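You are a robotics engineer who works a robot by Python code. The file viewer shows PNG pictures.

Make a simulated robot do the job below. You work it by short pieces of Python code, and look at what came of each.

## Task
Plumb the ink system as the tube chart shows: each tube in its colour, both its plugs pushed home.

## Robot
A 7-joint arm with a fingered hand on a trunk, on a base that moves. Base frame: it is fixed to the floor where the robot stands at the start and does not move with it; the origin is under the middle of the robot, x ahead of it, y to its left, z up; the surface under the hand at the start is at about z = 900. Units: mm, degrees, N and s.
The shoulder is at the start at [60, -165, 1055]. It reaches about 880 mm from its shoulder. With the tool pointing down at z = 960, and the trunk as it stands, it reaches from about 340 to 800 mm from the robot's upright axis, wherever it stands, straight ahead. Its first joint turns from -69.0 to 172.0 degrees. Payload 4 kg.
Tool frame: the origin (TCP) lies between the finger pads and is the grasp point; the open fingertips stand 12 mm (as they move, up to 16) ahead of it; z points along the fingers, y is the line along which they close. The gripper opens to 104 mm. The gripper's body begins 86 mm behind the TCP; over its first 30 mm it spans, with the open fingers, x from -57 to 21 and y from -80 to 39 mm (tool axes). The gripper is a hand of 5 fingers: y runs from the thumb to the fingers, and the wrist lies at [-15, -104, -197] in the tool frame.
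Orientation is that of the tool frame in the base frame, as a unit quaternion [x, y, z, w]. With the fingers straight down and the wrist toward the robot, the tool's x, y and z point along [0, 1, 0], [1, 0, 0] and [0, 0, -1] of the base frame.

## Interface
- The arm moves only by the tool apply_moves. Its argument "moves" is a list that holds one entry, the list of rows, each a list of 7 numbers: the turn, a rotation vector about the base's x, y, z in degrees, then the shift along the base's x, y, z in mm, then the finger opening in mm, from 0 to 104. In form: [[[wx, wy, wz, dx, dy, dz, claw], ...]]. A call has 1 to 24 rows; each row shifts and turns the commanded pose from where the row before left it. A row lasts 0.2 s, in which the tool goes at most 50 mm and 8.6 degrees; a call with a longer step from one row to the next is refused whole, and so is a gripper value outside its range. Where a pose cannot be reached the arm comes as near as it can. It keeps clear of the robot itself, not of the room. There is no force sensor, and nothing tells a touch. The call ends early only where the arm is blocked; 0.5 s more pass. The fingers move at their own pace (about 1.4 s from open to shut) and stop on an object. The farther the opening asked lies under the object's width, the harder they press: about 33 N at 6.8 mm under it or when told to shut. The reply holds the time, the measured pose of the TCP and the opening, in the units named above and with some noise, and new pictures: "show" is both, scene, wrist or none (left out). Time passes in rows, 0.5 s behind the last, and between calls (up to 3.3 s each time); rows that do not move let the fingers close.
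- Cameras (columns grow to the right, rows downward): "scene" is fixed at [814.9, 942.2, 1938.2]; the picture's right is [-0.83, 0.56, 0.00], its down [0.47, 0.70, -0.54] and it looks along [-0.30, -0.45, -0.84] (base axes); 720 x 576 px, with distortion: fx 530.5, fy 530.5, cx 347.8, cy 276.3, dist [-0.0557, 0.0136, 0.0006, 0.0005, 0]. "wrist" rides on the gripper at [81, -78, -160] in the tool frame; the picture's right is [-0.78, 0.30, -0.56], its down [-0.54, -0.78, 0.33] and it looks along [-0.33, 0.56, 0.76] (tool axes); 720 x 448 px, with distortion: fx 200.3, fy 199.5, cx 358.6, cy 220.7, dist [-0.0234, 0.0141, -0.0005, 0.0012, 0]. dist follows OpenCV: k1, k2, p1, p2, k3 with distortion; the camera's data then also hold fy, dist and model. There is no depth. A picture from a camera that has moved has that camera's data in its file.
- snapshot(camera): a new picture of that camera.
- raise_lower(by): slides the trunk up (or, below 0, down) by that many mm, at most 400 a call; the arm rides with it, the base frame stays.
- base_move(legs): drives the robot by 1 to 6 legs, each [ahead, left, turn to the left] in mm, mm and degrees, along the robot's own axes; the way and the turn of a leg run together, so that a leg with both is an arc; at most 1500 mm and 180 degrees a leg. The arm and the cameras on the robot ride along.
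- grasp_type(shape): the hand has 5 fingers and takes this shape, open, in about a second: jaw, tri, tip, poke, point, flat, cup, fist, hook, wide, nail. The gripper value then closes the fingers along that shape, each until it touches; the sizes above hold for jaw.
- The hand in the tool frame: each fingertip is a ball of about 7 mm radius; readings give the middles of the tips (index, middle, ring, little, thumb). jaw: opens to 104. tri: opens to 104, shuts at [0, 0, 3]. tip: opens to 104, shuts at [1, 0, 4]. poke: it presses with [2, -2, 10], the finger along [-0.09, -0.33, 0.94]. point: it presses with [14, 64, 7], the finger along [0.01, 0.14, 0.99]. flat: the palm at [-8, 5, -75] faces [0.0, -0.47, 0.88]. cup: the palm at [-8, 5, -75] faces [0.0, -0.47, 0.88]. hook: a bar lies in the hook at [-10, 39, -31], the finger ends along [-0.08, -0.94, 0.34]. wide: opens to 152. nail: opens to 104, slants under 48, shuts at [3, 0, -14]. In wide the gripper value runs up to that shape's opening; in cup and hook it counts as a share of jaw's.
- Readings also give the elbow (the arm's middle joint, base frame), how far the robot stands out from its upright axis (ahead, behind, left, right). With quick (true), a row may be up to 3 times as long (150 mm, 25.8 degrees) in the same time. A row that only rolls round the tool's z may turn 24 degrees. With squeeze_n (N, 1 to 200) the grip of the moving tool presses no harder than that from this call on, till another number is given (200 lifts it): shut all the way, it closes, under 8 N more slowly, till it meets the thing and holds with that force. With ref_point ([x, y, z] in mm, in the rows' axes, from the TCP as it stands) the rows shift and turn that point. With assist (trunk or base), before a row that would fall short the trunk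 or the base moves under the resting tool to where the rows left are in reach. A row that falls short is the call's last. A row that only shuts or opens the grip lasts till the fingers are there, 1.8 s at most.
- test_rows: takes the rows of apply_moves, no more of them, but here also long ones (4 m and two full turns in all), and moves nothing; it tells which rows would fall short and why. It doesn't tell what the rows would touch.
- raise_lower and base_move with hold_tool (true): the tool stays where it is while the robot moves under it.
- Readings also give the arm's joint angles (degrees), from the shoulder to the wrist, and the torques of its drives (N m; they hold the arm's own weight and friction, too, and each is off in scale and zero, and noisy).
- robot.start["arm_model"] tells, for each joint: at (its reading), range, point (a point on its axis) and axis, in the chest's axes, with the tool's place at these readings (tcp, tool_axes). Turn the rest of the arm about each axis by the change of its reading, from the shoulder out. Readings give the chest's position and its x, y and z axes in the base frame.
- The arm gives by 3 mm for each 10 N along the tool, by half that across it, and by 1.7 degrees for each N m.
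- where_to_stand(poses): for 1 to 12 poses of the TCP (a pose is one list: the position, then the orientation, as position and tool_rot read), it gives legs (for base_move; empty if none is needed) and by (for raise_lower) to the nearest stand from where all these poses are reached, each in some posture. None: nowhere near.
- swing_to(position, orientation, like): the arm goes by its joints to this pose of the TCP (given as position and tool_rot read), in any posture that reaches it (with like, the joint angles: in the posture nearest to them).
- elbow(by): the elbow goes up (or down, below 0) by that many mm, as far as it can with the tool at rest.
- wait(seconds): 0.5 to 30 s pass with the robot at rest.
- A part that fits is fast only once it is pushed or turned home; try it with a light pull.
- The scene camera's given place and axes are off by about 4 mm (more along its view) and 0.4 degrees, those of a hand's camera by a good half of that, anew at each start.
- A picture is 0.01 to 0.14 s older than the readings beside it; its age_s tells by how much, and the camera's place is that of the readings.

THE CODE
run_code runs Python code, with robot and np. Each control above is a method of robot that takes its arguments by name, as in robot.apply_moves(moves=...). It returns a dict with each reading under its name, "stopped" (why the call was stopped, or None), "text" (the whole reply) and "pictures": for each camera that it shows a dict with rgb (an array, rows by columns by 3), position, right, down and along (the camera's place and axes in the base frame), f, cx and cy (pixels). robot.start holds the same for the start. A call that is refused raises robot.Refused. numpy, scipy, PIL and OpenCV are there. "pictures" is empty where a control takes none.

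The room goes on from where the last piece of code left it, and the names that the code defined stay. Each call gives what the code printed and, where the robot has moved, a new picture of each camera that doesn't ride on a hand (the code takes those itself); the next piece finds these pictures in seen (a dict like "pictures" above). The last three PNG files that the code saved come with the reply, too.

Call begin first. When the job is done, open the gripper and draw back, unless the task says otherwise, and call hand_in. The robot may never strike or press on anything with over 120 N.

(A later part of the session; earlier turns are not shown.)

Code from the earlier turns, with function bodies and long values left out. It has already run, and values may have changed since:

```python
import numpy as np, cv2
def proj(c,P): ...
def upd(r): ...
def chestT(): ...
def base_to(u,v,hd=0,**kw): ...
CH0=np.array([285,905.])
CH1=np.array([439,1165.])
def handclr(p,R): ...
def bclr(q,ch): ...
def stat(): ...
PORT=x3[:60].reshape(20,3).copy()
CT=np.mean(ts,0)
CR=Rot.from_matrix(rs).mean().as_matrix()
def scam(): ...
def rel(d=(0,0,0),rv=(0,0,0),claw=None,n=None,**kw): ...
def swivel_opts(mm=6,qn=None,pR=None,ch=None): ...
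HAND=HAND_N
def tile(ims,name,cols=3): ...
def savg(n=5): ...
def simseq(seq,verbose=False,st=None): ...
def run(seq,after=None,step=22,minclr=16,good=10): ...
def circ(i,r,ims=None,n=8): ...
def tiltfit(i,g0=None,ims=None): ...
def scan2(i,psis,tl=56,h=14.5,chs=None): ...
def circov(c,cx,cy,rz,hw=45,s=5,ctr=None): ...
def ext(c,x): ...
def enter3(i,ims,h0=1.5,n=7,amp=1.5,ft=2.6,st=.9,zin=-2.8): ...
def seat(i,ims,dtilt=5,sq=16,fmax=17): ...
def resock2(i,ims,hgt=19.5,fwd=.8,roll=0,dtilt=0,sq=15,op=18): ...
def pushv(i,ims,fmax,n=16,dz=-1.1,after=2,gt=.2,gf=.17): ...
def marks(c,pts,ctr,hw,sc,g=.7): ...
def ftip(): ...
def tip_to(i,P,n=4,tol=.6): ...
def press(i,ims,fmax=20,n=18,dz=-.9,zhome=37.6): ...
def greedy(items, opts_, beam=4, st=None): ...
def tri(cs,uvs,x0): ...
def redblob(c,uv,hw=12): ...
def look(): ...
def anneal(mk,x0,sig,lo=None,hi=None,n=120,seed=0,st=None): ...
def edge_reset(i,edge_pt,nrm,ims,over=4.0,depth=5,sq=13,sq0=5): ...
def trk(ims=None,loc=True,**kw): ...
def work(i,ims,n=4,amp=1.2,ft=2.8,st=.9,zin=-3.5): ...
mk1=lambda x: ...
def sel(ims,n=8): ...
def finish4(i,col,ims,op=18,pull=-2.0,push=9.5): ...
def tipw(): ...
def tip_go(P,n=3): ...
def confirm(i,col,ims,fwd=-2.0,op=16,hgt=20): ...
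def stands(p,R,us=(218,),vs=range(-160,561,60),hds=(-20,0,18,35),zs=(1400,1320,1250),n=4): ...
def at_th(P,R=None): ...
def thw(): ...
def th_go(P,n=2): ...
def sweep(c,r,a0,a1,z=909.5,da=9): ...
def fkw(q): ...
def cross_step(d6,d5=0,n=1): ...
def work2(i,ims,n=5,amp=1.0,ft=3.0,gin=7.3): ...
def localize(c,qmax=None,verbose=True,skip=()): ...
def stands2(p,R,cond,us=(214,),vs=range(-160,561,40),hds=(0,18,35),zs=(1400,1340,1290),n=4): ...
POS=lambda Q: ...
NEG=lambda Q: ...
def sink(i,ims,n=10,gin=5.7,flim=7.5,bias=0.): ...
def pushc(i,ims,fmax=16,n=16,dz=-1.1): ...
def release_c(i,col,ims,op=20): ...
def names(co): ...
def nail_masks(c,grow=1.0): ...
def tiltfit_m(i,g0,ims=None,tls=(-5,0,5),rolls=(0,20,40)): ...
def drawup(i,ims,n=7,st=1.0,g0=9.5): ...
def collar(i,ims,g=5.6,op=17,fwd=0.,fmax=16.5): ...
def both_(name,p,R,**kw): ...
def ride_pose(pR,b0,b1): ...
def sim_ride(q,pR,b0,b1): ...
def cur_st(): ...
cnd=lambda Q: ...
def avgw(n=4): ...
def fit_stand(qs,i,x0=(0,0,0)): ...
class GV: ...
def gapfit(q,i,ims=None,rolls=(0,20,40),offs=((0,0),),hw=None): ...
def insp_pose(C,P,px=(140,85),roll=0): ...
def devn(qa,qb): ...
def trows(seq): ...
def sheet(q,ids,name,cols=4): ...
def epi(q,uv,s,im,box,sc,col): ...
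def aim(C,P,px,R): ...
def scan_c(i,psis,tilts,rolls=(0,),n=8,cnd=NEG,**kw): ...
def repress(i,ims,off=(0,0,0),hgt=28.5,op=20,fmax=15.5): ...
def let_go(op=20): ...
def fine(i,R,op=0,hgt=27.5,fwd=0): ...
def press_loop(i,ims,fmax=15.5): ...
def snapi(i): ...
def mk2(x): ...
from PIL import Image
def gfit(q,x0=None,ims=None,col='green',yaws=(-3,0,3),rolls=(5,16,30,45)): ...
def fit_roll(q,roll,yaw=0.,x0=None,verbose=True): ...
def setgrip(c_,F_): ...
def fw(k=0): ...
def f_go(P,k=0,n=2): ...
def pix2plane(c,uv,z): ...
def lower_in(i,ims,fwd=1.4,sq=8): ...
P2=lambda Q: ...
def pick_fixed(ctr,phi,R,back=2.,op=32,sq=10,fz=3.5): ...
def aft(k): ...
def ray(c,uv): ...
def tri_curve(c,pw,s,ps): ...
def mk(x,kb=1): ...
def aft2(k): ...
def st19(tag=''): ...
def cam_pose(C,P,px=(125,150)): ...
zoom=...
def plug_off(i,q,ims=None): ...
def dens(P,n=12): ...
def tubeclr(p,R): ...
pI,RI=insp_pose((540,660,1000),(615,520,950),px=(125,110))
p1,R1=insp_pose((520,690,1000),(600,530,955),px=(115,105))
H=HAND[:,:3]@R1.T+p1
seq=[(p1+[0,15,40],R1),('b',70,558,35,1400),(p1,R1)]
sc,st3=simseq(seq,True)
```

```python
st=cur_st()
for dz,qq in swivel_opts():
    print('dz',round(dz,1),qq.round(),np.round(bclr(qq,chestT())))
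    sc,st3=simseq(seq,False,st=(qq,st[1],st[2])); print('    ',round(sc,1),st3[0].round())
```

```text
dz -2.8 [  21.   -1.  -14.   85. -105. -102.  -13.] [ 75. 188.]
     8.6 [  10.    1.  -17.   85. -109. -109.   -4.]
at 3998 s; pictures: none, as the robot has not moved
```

```python
res=[]
for C in [(480,660,1000),(500,670,1000),(520,670,1000),(540,680,1000),(560,690,1000)]:
    for P in [(620,530,955),(660,540,955),(700,560,955)]:
        for roll in (0,-12,12):
            p1,R1=insp_pose(C,P,px=(115,115),roll=roll); H=HAND[:,:3]@R1.T+p1
            k=H[:,1]-HAND[:,3]<545; low=(H[k,2]-HAND[k,3]).min() if k.any() else 2000
            sc,st3=simseq([(p1+[0,15,40],R1),(p1,R1)])
            res.append((sc,C,P,roll,low,st3[0].round(),p1.round()))
for r_ in sorted(res,key=lambda t:-t[0])[:16]: print(round(r_[0],1),*r_[1:])
```

```text
20.1 (540, 680, 1000) (620, 530, 955) -12 2000 [ 17.   6. -17.  77. -97. -99.  -8.] [ 605.  557. 1128.]
18.7 (480, 660, 1000) (660, 540, 955) -12 2000 [  4.  16. -27.  96. -94. -84.  -4.] [ 590.  586. 1136.]
18.7 (500, 670, 1000) (620, 530, 955) -12 2000 [  9.  10. -22.  89. -96. -92.  -8.] [ 589.  566. 1131.]
18.5 (520, 670, 1000) (620, 530, 955) -12 2000 [ 12.   9. -19.  85. -96. -94.  -8.] [ 601.  556. 1129.]
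18.5 (480, 660, 1000) (620, 530, 955) -12 2000 [  5.  12. -24.  94. -95. -89.  -7.] [ 580.  567. 1132.]
18.3 (520, 670, 1000) (620, 530, 955) 0 1108.3421954875857 [  10.    9.  -19.   86.  -99. -101.    2.] [ 573.  538. 1125.]
18.1 (560, 690, 1000) (660, 540, 955) 0 2000 [  18.    7.  -18.   76.  -98. -101.    4.] [ 608.  557. 1127.]
18.1 (480, 660, 1000) (620, 530, 955) 0 1101.0265666617602 [  3.  12. -23.  96. -98. -95.   3.] [ 556.  543. 1129.]
18.0 (500, 670, 1000) (620, 530, 955) 0 2000 [  7.  10. -21.  90. -99. -99.   2.] [ 563.  545. 1128.]
17.9 (560, 690, 1000) (660, 540, 955) -12 2000 [ 20.   7. -18.  74. -96. -94.  -5.] [ 636.  575. 1130.]
17.8 (500, 670, 1000) (660, 540, 955) 0 2000 [  6.  13. -24.  93. -97. -92.   5.] [ 582.  560. 1131.]
17.6 (480, 660, 1000) (660, 540, 955) 0 2000 [  2.  16. -26.  98. -97. -90.   6.] [ 571.  559. 1132.]
17.2 (480, 660, 1000) (660, 540, 955) 12 1090.440147855771 [ -0.  15. -24.  99. -99. -96.  17.] [ 552.  534. 1122.]
17.2 (480, 660, 1000) (700, 560, 955) 12 1092.4355725780683 [ -1.  19. -26. 100. -97. -90.  21.] [ 569.  548. 1125.]
17.0 (500, 670, 1000) (700, 560, 955) 12 2000 [  3.  16. -25.  96. -97. -91.  20.] [ 581.  551. 1123.]
16.9 (500, 670, 1000) (660, 540, 955) -12 2000 [  8.  13. -25.  91. -95. -86.  -5.] [ 604.  585. 1134.]
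at 3998 s; pictures: none, as the robot has not moved
```

```python
p1,R1=insp_pose((520,670,1000),(620,530,955),px=(115,115),roll=-12)
seq=[(p1+[0,15,40],R1),(p1,R1)]
ok=run(seq)
qa=avgw(5); Image.fromarray(qa['rgb']).resize((1440,896),Image.LANCZOS).save('w.png'); print(qa['position'].round())
ims=sheet(qa,[0,1,2,3,4,10,11,12],'s.png')
```

```text
t 4000.4 tcp [ 600.21  556.41 1127.8 ] q [ 12.   8. -19.  85. -96. -95.  -8.] elb [ 267.  475. 1073.] open 14.8 clr [ 38. 107.] chest [  34.  561. 1401.]
[518. 671. 998.]
at 4000 s; pictures: scene, w.png, s.png
```

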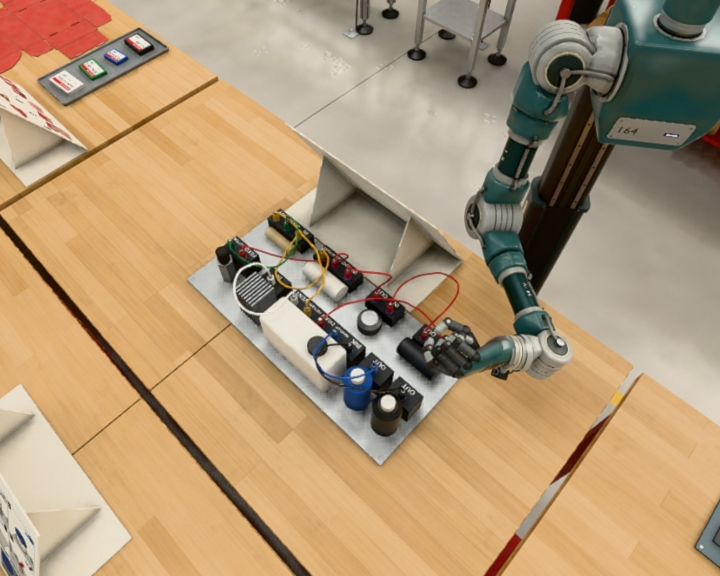

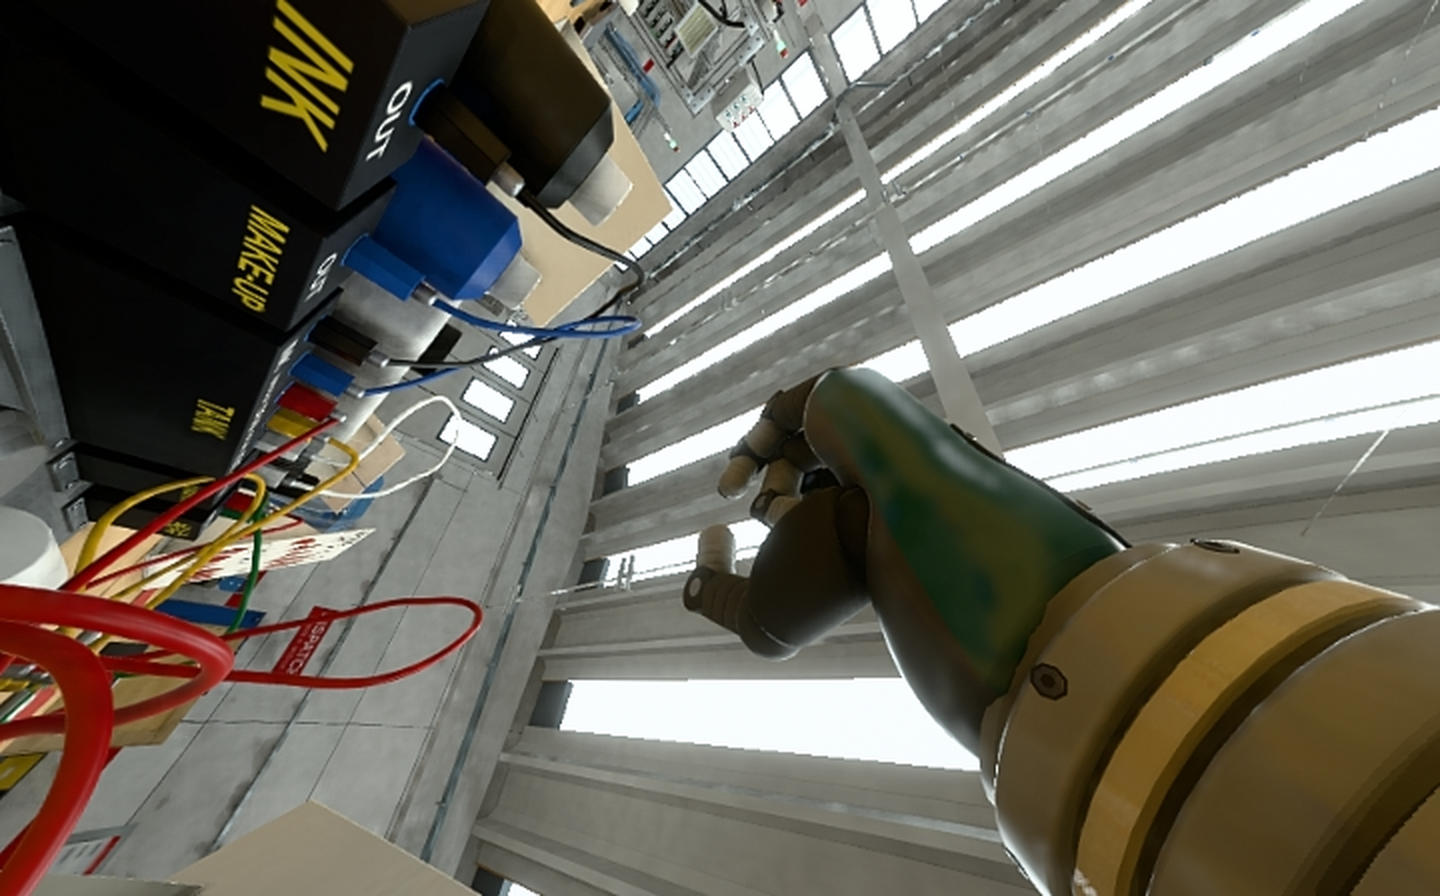

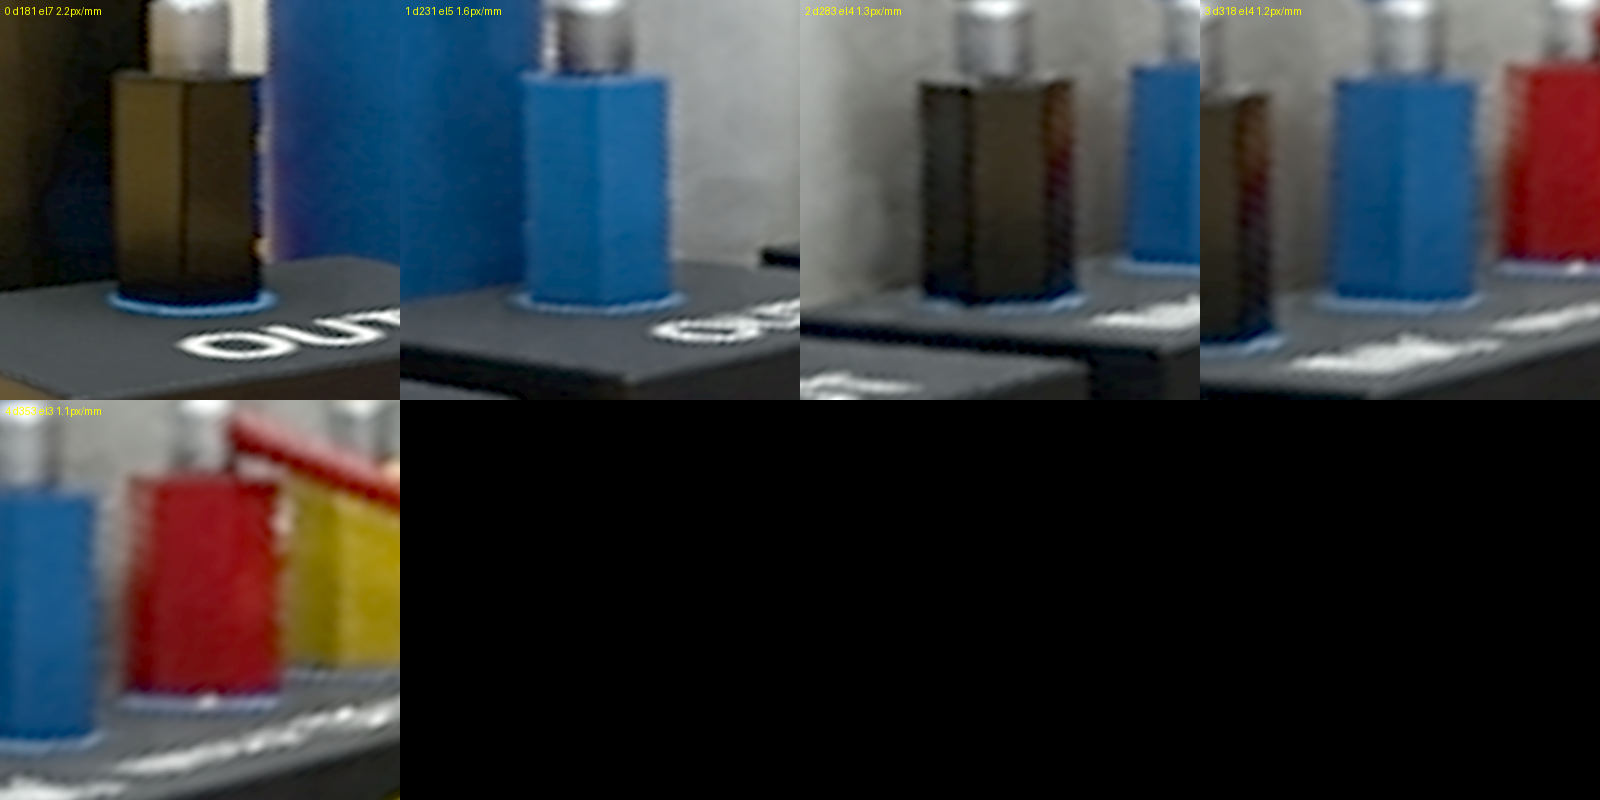

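```python
res=[]
for C in [(490,670,970),(505,680,970),(560,690,970),(480,650,970)]:
    for P in [(528,540,950),(560,540,950),(600,540,950)]:
        for roll in (0,-12,-24):
            for px in [(115,115),(90,200),(80,260)]:
                p1,R1=insp_pose(C,P,px=px,roll=roll); H=HAND[:,:3]@R1.T+p1
                k=H[:,1]-HAND[:,3]<545; low=(H[k,2]-HAND[k,3]).min() if k.any() else 2000
                if low<1100: continue
                qv=dict(qa); qv['position']=p1+R1@CT; qv['right'],qv['down'],qv['along']=(R1@CR).T
                uv=[proj(qv,PORT[i]) for i in (10,11,12)]
                if not all(25<a[0]<700 and 25<a[1]<425 for a in uv): continue
                sc,st3=simseq([(p1,R1)])
                res.append((sc,C,P,roll,px,low,st3[0].round(),p1.round(),np.round(uv).tolist()))
for r_ in sorted(res,key=lambda t:-t[0])[:12]: print(round(r_[0],1),*r_[1:])
```

```text
18.8 (480, 650, 970) (528, 540, 950) -24 (115, 115) 2000 [   9.    6.  -19.   81. -100. -100.  -18.] [ 561.  547. 1108.] [[88.0, 60.0], [74.0, 112.0], [57.0, 168.0]]
17.0 (490, 670, 970) (528, 540, 950) -24 (90, 200) 2000 [   9.    6.  -20.   82. -101. -102.   -4.] [ 554.  552. 1104.] [[47.0, 166.0], [59.0, 203.0], [70.0, 244.0]]
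11.9 (490, 670, 970) (528, 540, 950) -24 (115, 115) 2000 [  14.    3.  -17.   73. -103. -106.  -19.] [ 556.  560. 1110.] [[86.0, 70.0], [85.0, 108.0], [82.0, 150.0]]
11.4 (505, 680, 970) (528, 540, 950) -24 (90, 200) 2000 [  13.    4.  -18.   76. -103. -106.   -5.] [ 554.  556. 1105.] [[44.0, 172.0], [65.0, 198.0], [86.0, 225.0]]
8.8 (490, 670, 970) (528, 540, 950) -12 (90, 200) 2000 [   7.    6.  -21.   83. -106. -108.    5.] [ 523.  542. 1106.] [[33.0, 170.0], [62.0, 207.0], [88.0, 244.0]]
6.5 (505, 680, 970) (528, 540, 950) 0 (90, 200) 2000 [   8.   -7.   -5.   76. -124. -110.   18.] [ 491.  545. 1103.] [[25.0, 182.0], [67.0, 203.0], [105.0, 224.0]]
6.0 (505, 680, 970) (528, 540, 950) -24 (115, 115) 2000 [  19.    2.  -15.   67. -104. -111.  -19.] [ 557.  564. 1111.] [[82.0, 74.0], [93.0, 105.0], [103.0, 137.0]]
5.6 (560, 690, 970) (528, 540, 950) -24 (90, 200) 2000 [  27.   -9.    9.   55. -121. -111.    0.] [ 561.  558. 1106.] [[33.0, 187.0], [81.0, 183.0], [124.0, 178.0]]
4.9 (505, 680, 970) (528, 540, 950) -12 (115, 115) 2000 [  16.   -4.   -7.   69. -115. -112.   -9.] [ 525.  558. 1114.] [[71.0, 75.0], [92.0, 108.0], [112.0, 140.0]]
4.4 (490, 670, 970) (528, 540, 950) -12 (115, 115) 2000 [  12.    3.  -17.   76. -107. -112.  -11.] [ 525.  550. 1113.] [[73.0, 69.0], [87.0, 112.0], [99.0, 156.0]]
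3.7 (505, 680, 970) (528, 540, 950) 0 (115, 115) 2000 [  14.  -10.    2.   71. -126. -113.    3.] [ 492.  553. 1111.] [[62.0, 78.0], [93.0, 111.0], [121.0, 142.0]]
3.5 (490, 670, 970) (528, 540, 950) 0 (115, 115) 1101.7449213445984 [   9.   -3.  -10.   77. -117. -113.    1.] [ 493.  542. 1110.] [[61.0, 71.0], [90.0, 117.0], [115.0, 159.0]]
at 4000 s; pictures: none, as the robot has not moved
```

```python
p2,R2=insp_pose((480,655,970),(528,540,950),px=(115,115),roll=-24)
seq=[(p2+[0,8,15],R2),(p2,R2)]
sc,st3=simseq(seq,True)
if sc>10:
    ok=run(seq)
    qb=avgw(5); Image.fromarray(qb['rgb']).resize((1440,896),Image.LANCZOS).save('w.png'); print(qb['position'].round())
    ims=sheet(qb,[10,11,12,13],'s.png')
    tile([zoom(qb,i,S=30) for i in (10,11,12,13)],'z.png',2)
```

```text
[ 558.  572. 1115.] q[  11.    5.  -19.   81. -102. -101.  -21.] clr 47 fing 108 marg 14 j6 98 err 0.0 score 17.5
   [ 558.  564. 1100.] q[  10.    6.  -19.   80. -101. -101.  -18.] clr 46 fing 103 marg 14 j6 101 err 0.0 score 17.2
t 4002.1 tcp [ 558.33  551.62 1110.5 ] q [  10.    6.  -19.   80. -102. -101.  -19.] elb [ 254.  481. 1070.] open 14.8 clr [ 48. 105.] chest [  34.  561. 1401.]
[479. 656. 970.]
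at 4002 s; pictures: scene, w.png, s.png, z.png
```

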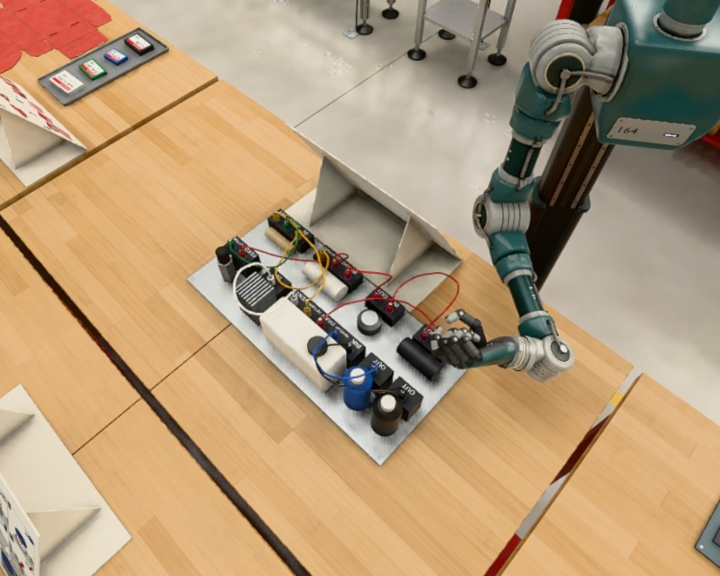

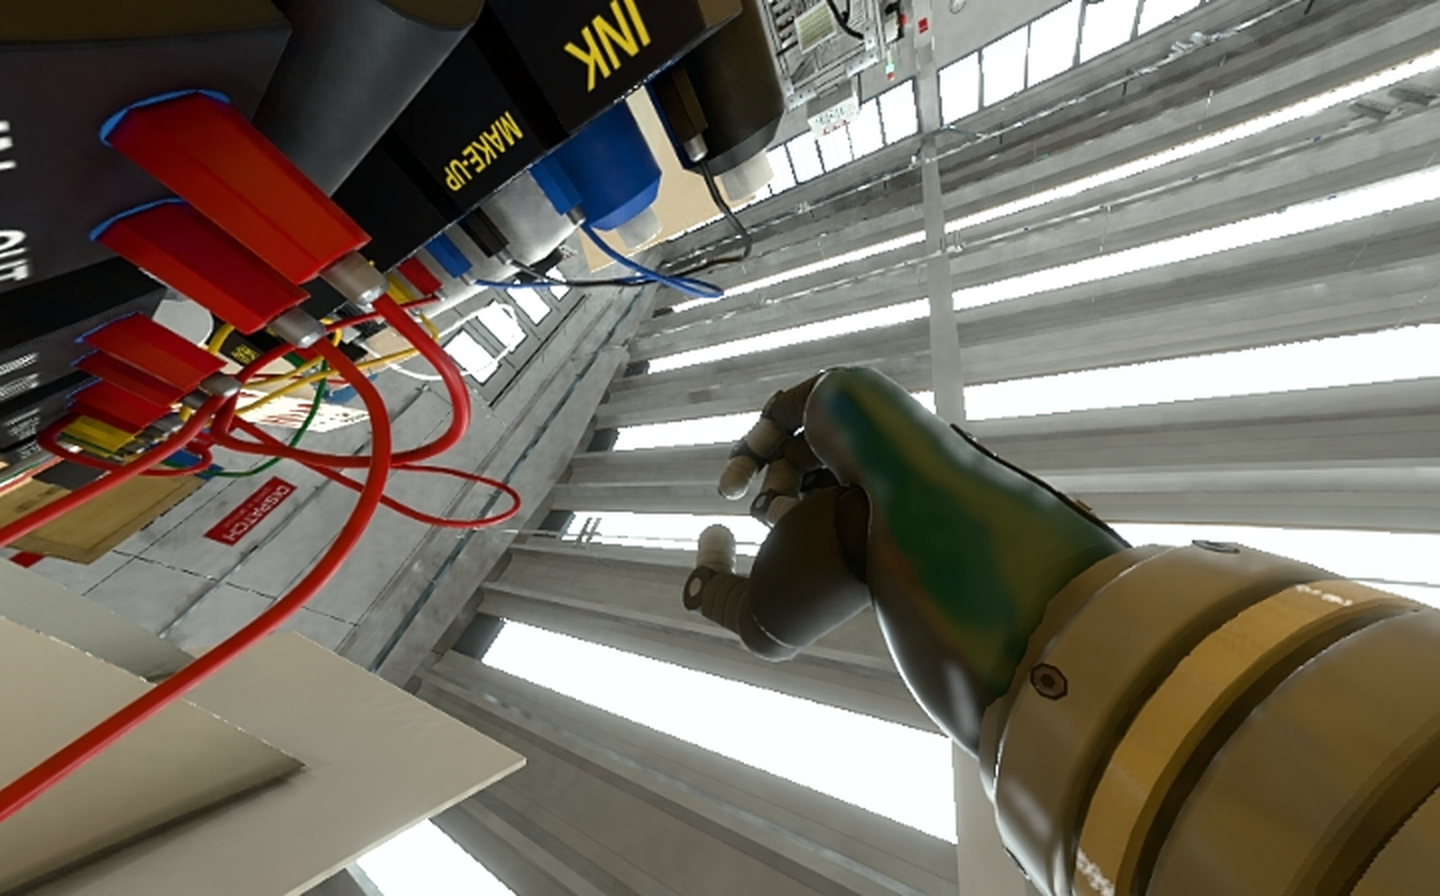

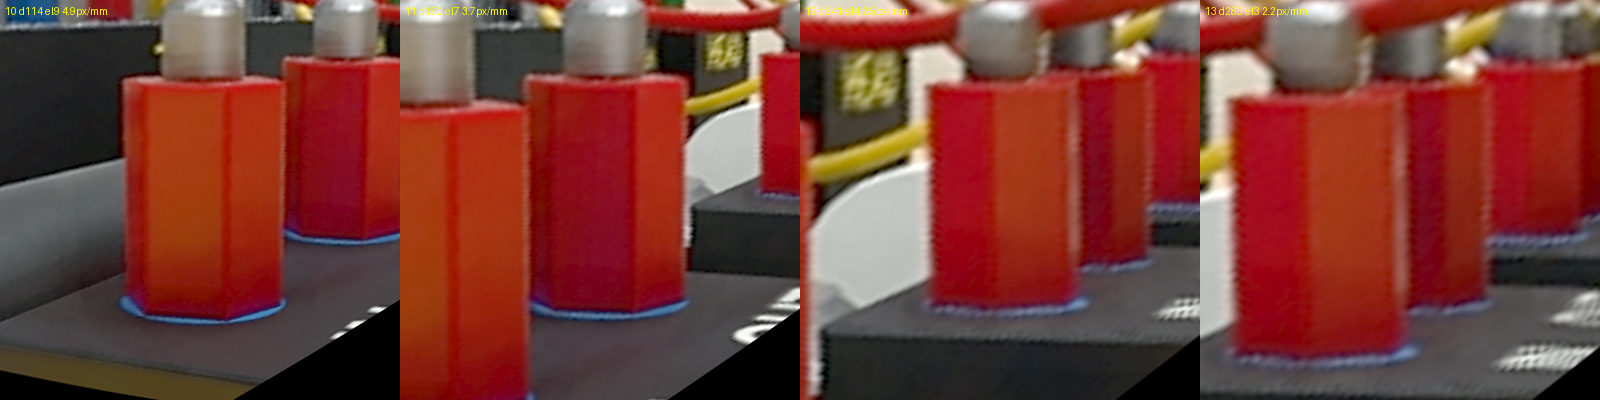

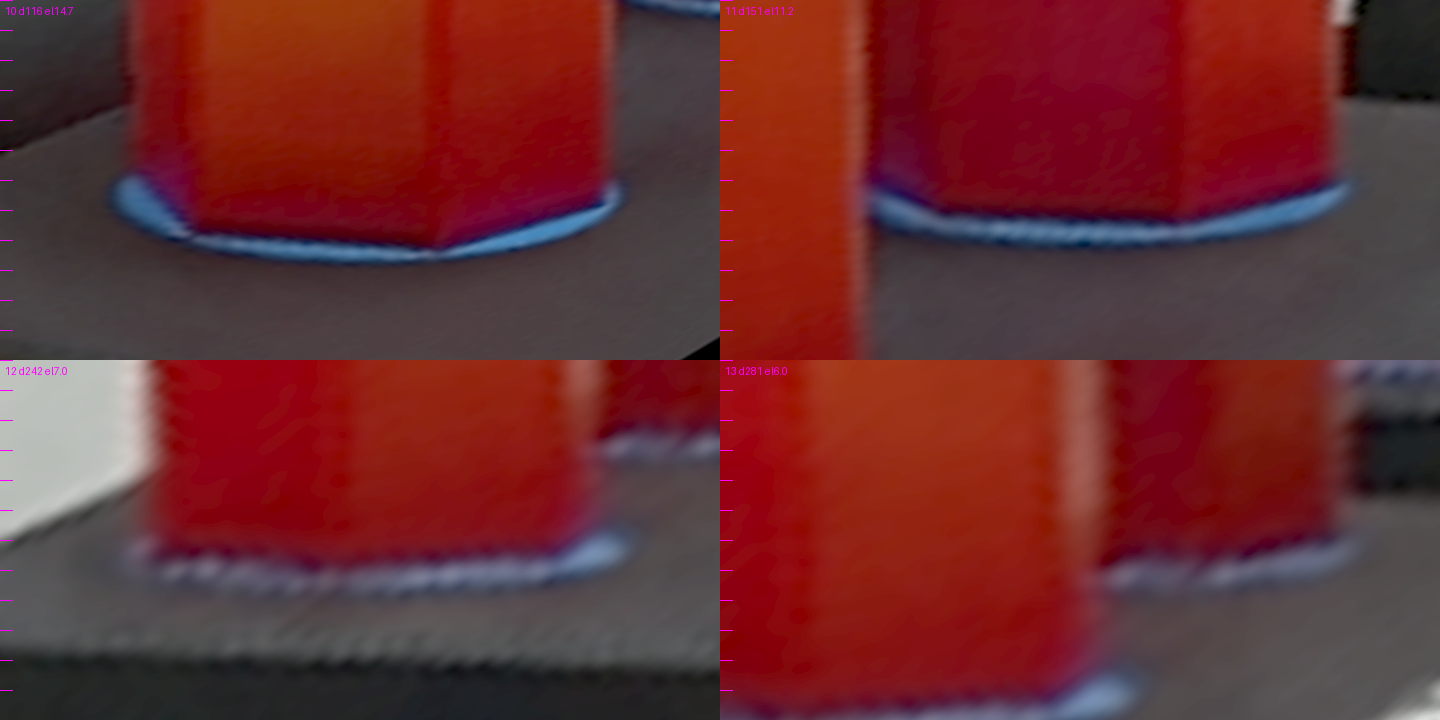

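```python
seq=[(p2+[0,20,50],R2),(p2+[-20,40,200],R2)]
sc,st3=simseq(seq,True)
if sc>8:
    ok=run(seq)
    st=cur_st(); print(np.round(sim_ride(st[0],st[1],st[2],(-120,555,1400,35))[:2]))
    if ok:
        print(np.round(base_to(-120,555,35))); rel(claw=104,n=8); stat()
import glob,os
print([f for f in glob.glob('*.png') if 'ch' in f.lower()][:30]); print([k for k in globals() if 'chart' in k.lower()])
```

```text
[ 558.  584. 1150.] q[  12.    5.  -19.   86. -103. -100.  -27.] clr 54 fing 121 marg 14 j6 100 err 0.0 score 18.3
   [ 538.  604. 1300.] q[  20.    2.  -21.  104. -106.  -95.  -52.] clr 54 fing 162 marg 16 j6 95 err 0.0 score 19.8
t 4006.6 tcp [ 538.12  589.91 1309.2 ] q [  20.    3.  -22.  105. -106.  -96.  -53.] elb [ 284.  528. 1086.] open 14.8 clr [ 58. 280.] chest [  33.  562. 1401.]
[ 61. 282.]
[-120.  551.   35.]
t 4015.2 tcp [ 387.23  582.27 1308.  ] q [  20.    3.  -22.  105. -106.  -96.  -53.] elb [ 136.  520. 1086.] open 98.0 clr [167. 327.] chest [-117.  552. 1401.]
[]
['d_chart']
at 4015 s; pictures: scene
```

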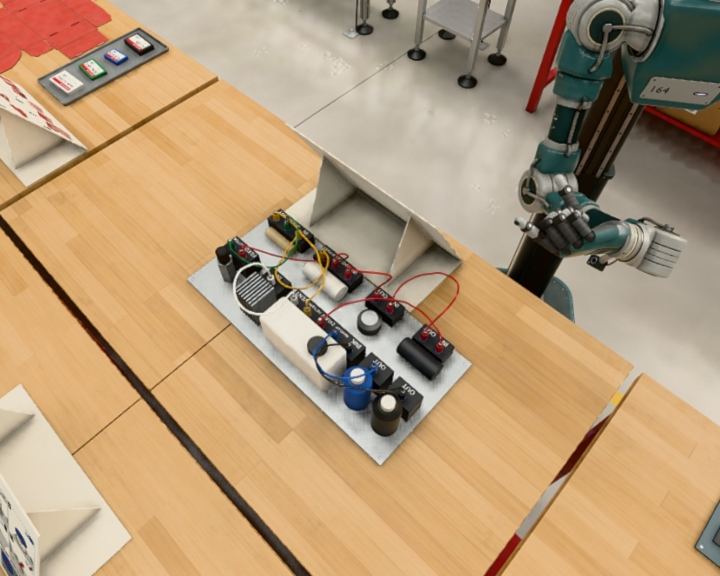

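```python
print(np.round(base_to(-260,551,35)))
st=cur_st(); c=sim_ride(st[0],st[1],st[2],(-260,230,1400,35)); print(np.round(c[:2]))
if c[0]>50:
    print(np.round(base_to(-260,230,35))); stat()
    qc=avgw(4); print(qc['position'].round()); Image.fromarray(qc['rgb']).resize((1440,896),Image.LANCZOS).save('w.png')
```

```text
[-263.  553.   35.]
[182. 353.]
[-261.  227.   35.]
t 4019.9 tcp [ 247.69  258.67 1308.5 ] q [  20.    3.  -22.  105. -106.  -96.  -53.] elb [  -0.  197. 1089.] open 98.0 clr [179. 351.] chest [-257.  227. 1401.]
[ 168.  364. 1169.]
at 4020 s; pictures: scene, w.png
```

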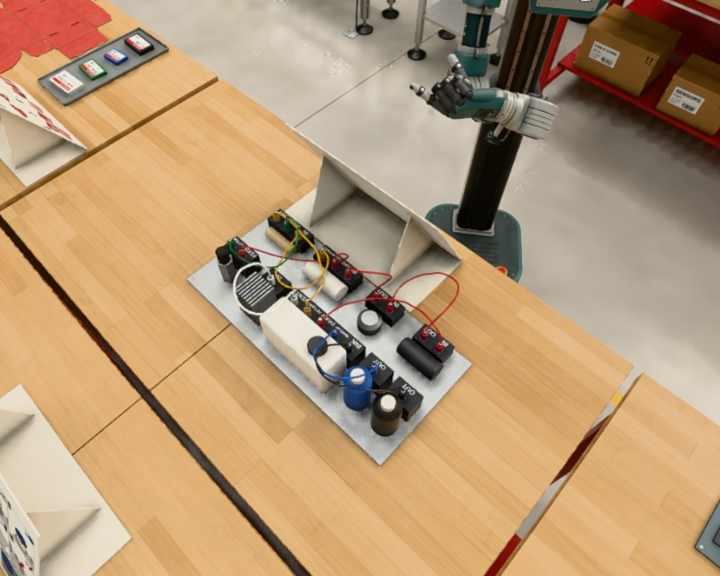

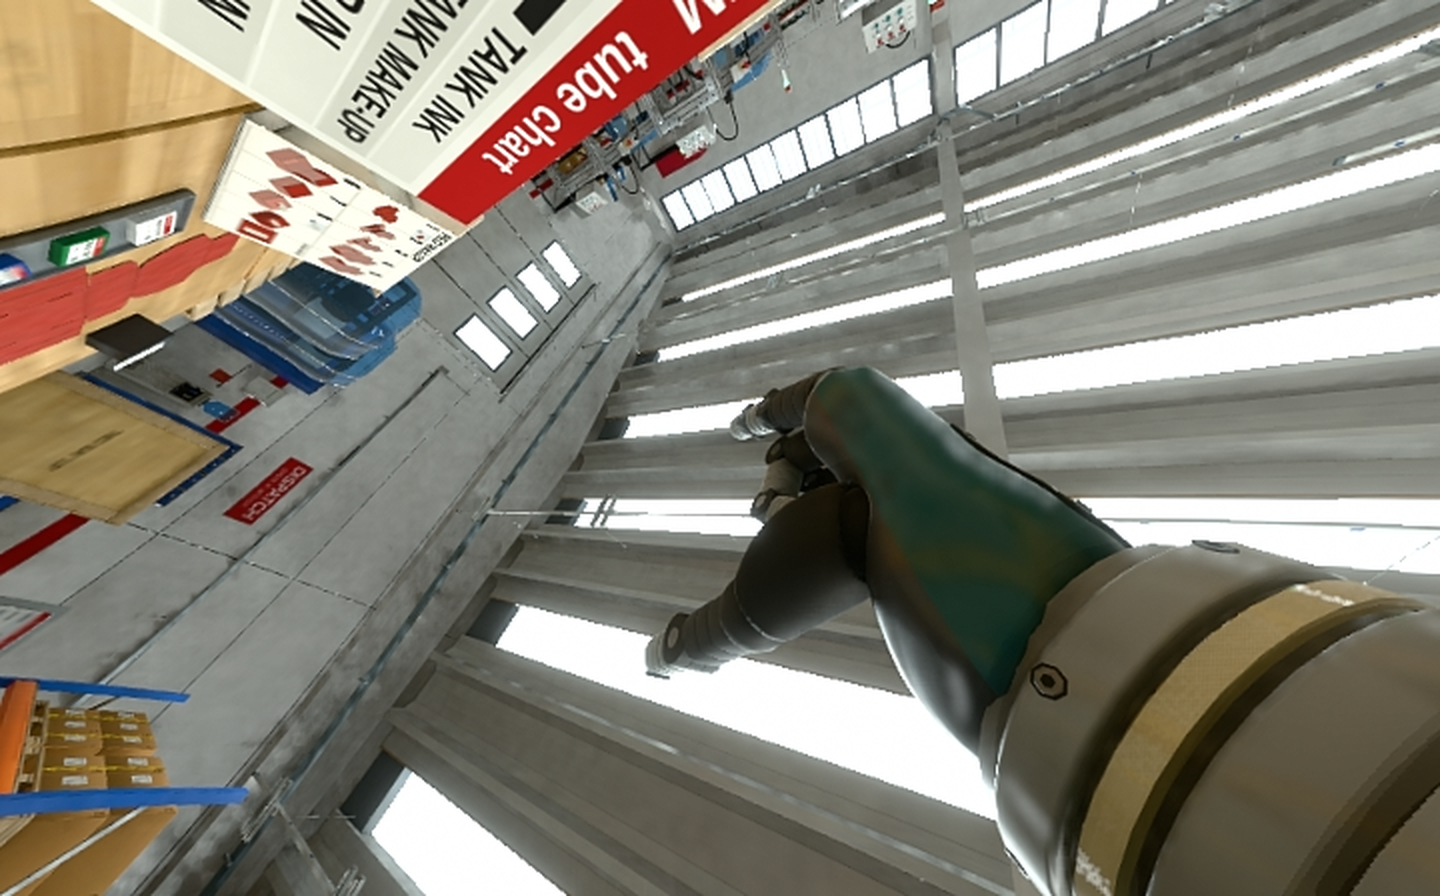

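```python
res=[]
for C in [(120,300,1200),(120,240,1200),(140,240,1240),(100,240,1160)]:
    for roll in (0,-25,25,-50):
        for px in [(200,200),(240,220),(200,240)]:
            p1,R1=insp_pose(C,(350,235,1030),px=px,roll=roll)
            a,b=handclr(p1,R1)
            if b.min()<70: continue
            sc,st3=simseq([(p1,R1)])
            res.append((sc,C,roll,px,round(b.min()),st3[0].round(),p1.round()))
res.sort(key=lambda t:-t[0])
for r_ in res[:8]: print(round(r_[0],1),*r_[1:])
```

```text
20.2 (120, 300, 1200) -50 (240, 220) 108 [ 12.  -3.  -1. 129. -27. -87. -79.] [ 309.  297. 1178.]
18.8 (120, 300, 1200) -50 (200, 200) 120 [ 11.   1.  -6. 130. -27. -83. -82.] [ 309.  317. 1201.]
16.1 (120, 300, 1200) -50 (200, 240) 120 [ 10.   1.  -1. 132. -19. -81. -72.] [ 309.  312. 1194.]
15.0 (140, 240, 1240) -50 (240, 220) 116 [  18.   -2.   13.  131.   -4. -100.  -96.] [ 317.  284. 1188.]
13.1 (120, 300, 1200) -25 (240, 220) 115 [  7.  -0.   3. 134. -27. -82. -56.] [ 304.  255. 1188.]
12.5 (140, 240, 1240) -50 (200, 200) 129 [ 16.   3.   8. 133.  -0. -95. -97.] [ 317.  304. 1211.]
12.4 (120, 300, 1200) -25 (200, 200) 128 [  7.   3.  -3. 135. -32. -79. -59.] [ 306.  266. 1216.]
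12.3 (140, 240, 1240) -25 (240, 220) 109 [ 17.  -1.  20. 134.  -2. -94. -77.] [ 325.  243. 1197.]
at 4020 s; pictures: none, as the robot has not moved
```

```python
p3,R3=insp_pose((120,300,1200),(350,235,1030),px=(240,220),roll=-50)
ok=run([(p3,R3)])
qc=avgw(4)
s=np.linspace(1.03,-0.03,800); vv=np.linspace(455,15,1040)
uz=CH0[None,:]+s[:,None]*(CH1-CH0)[None,:]
P=np.stack([np.repeat(uz[:,0:1],len(vv),1),np.repeat(vv[None,:],len(s),0),np.repeat(uz[:,1:2],len(vv),1)],-1)
m=proj(qc,P).astype(np.float32); Image.fromarray(cv2.remap(qc['rgb'],m[...,0],m[...,1],cv2.INTER_CUBIC)).save('chartf.png')
sc_=savg(6) if 'savg' in globals() else scam()
im=Image.fromarray(sc_['rgb'] if isinstance(sc_,dict) else sc_).crop((180,190,480,470)).resize((1350,1260),Image.LANCZOS).rotate(180); im.save('boardf.png')
```

```text
t 4023.8 tcp [ 309.43  298.23 1177.4 ] q [ 13.  14. -11. 129. -19. -94. -63.] elb [   9.  119. 1082.] open 98.0 clr [109. 259.] chest [-257.  227. 1401.]
at 4024 s; pictures: scene, chartf.png, boardf.png
```

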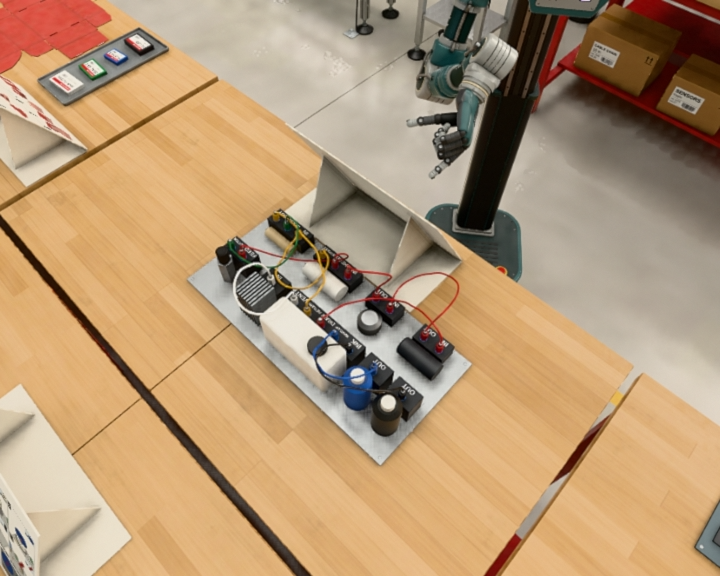

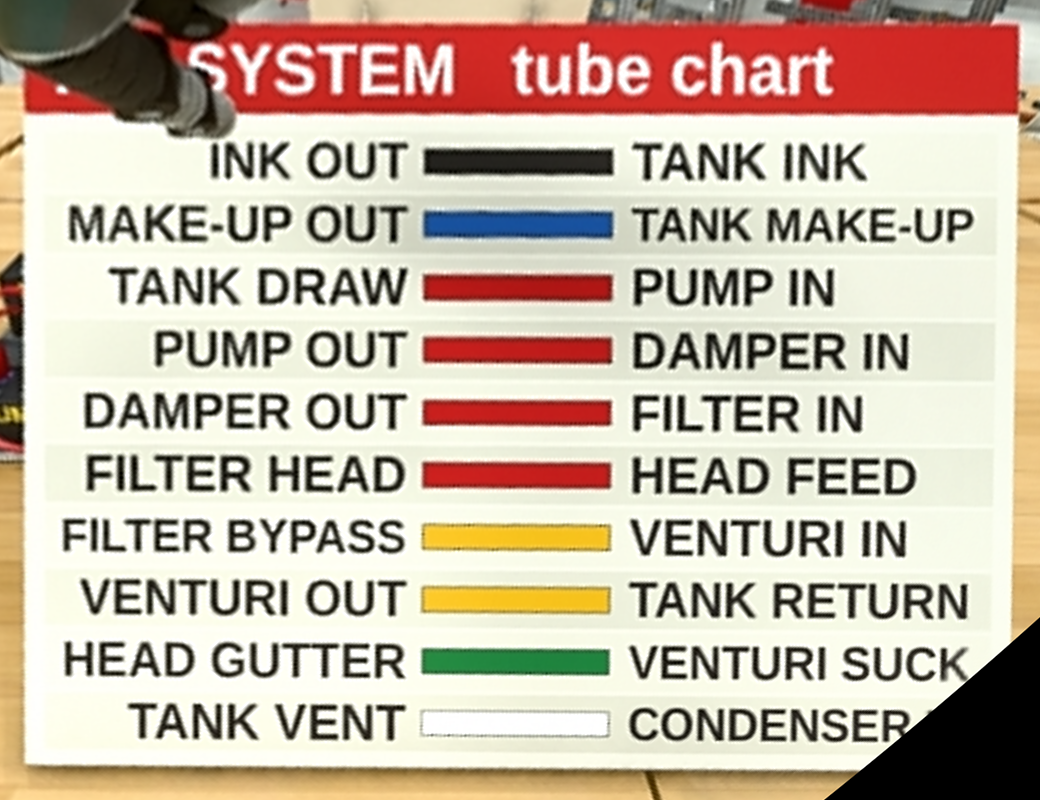

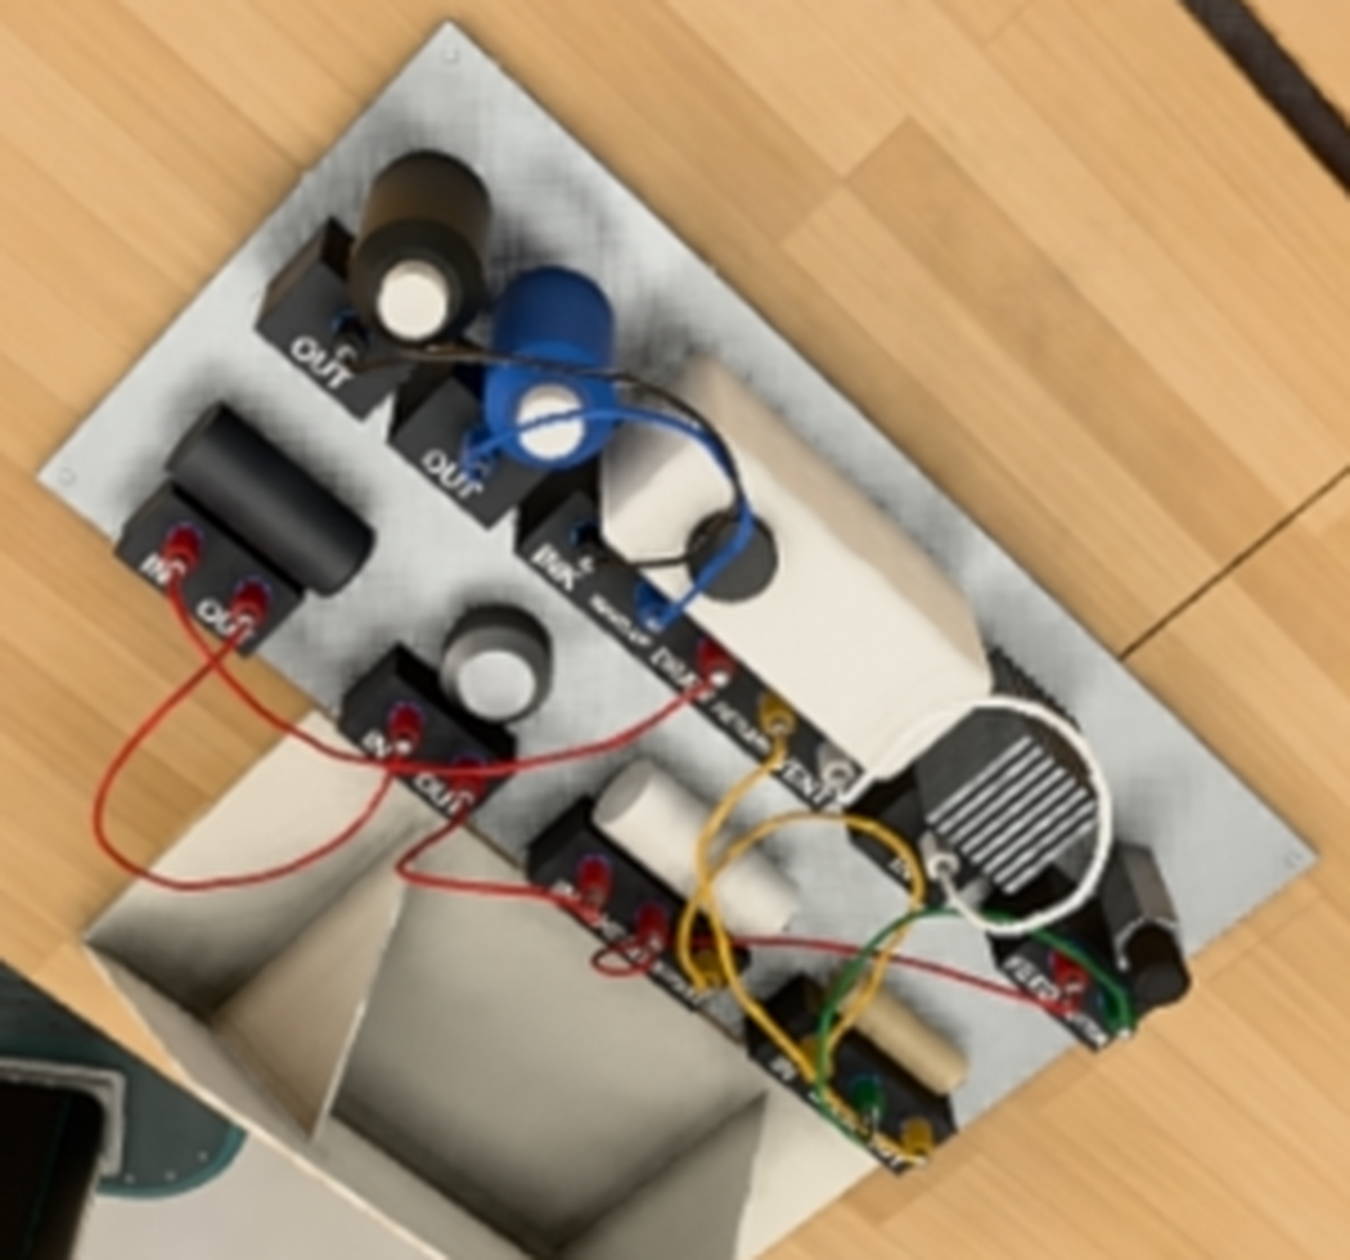

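```python
r=rel([0,0,60]); print(np.round(base_to(-360,227,35))); upd(robot.wait(seconds=2)); stat()
```

```text
[-356.  231.   35.]
t 4028.8 tcp [ 210.54  298.09 1237.1 ] q [  23.   13.  -10.  132.  -18. -105.  -68.] elb [ -50.  150. 1102.] open 98.0 clr [223. 325.] chest [-354.  229. 1401.]
at 4029 s; pictures: scene
```

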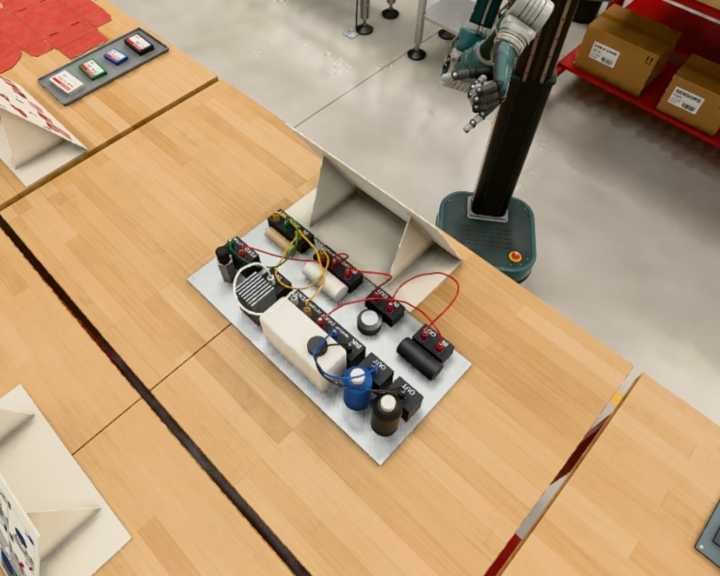

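Request:
hand_in()

```text
Handed in.
```

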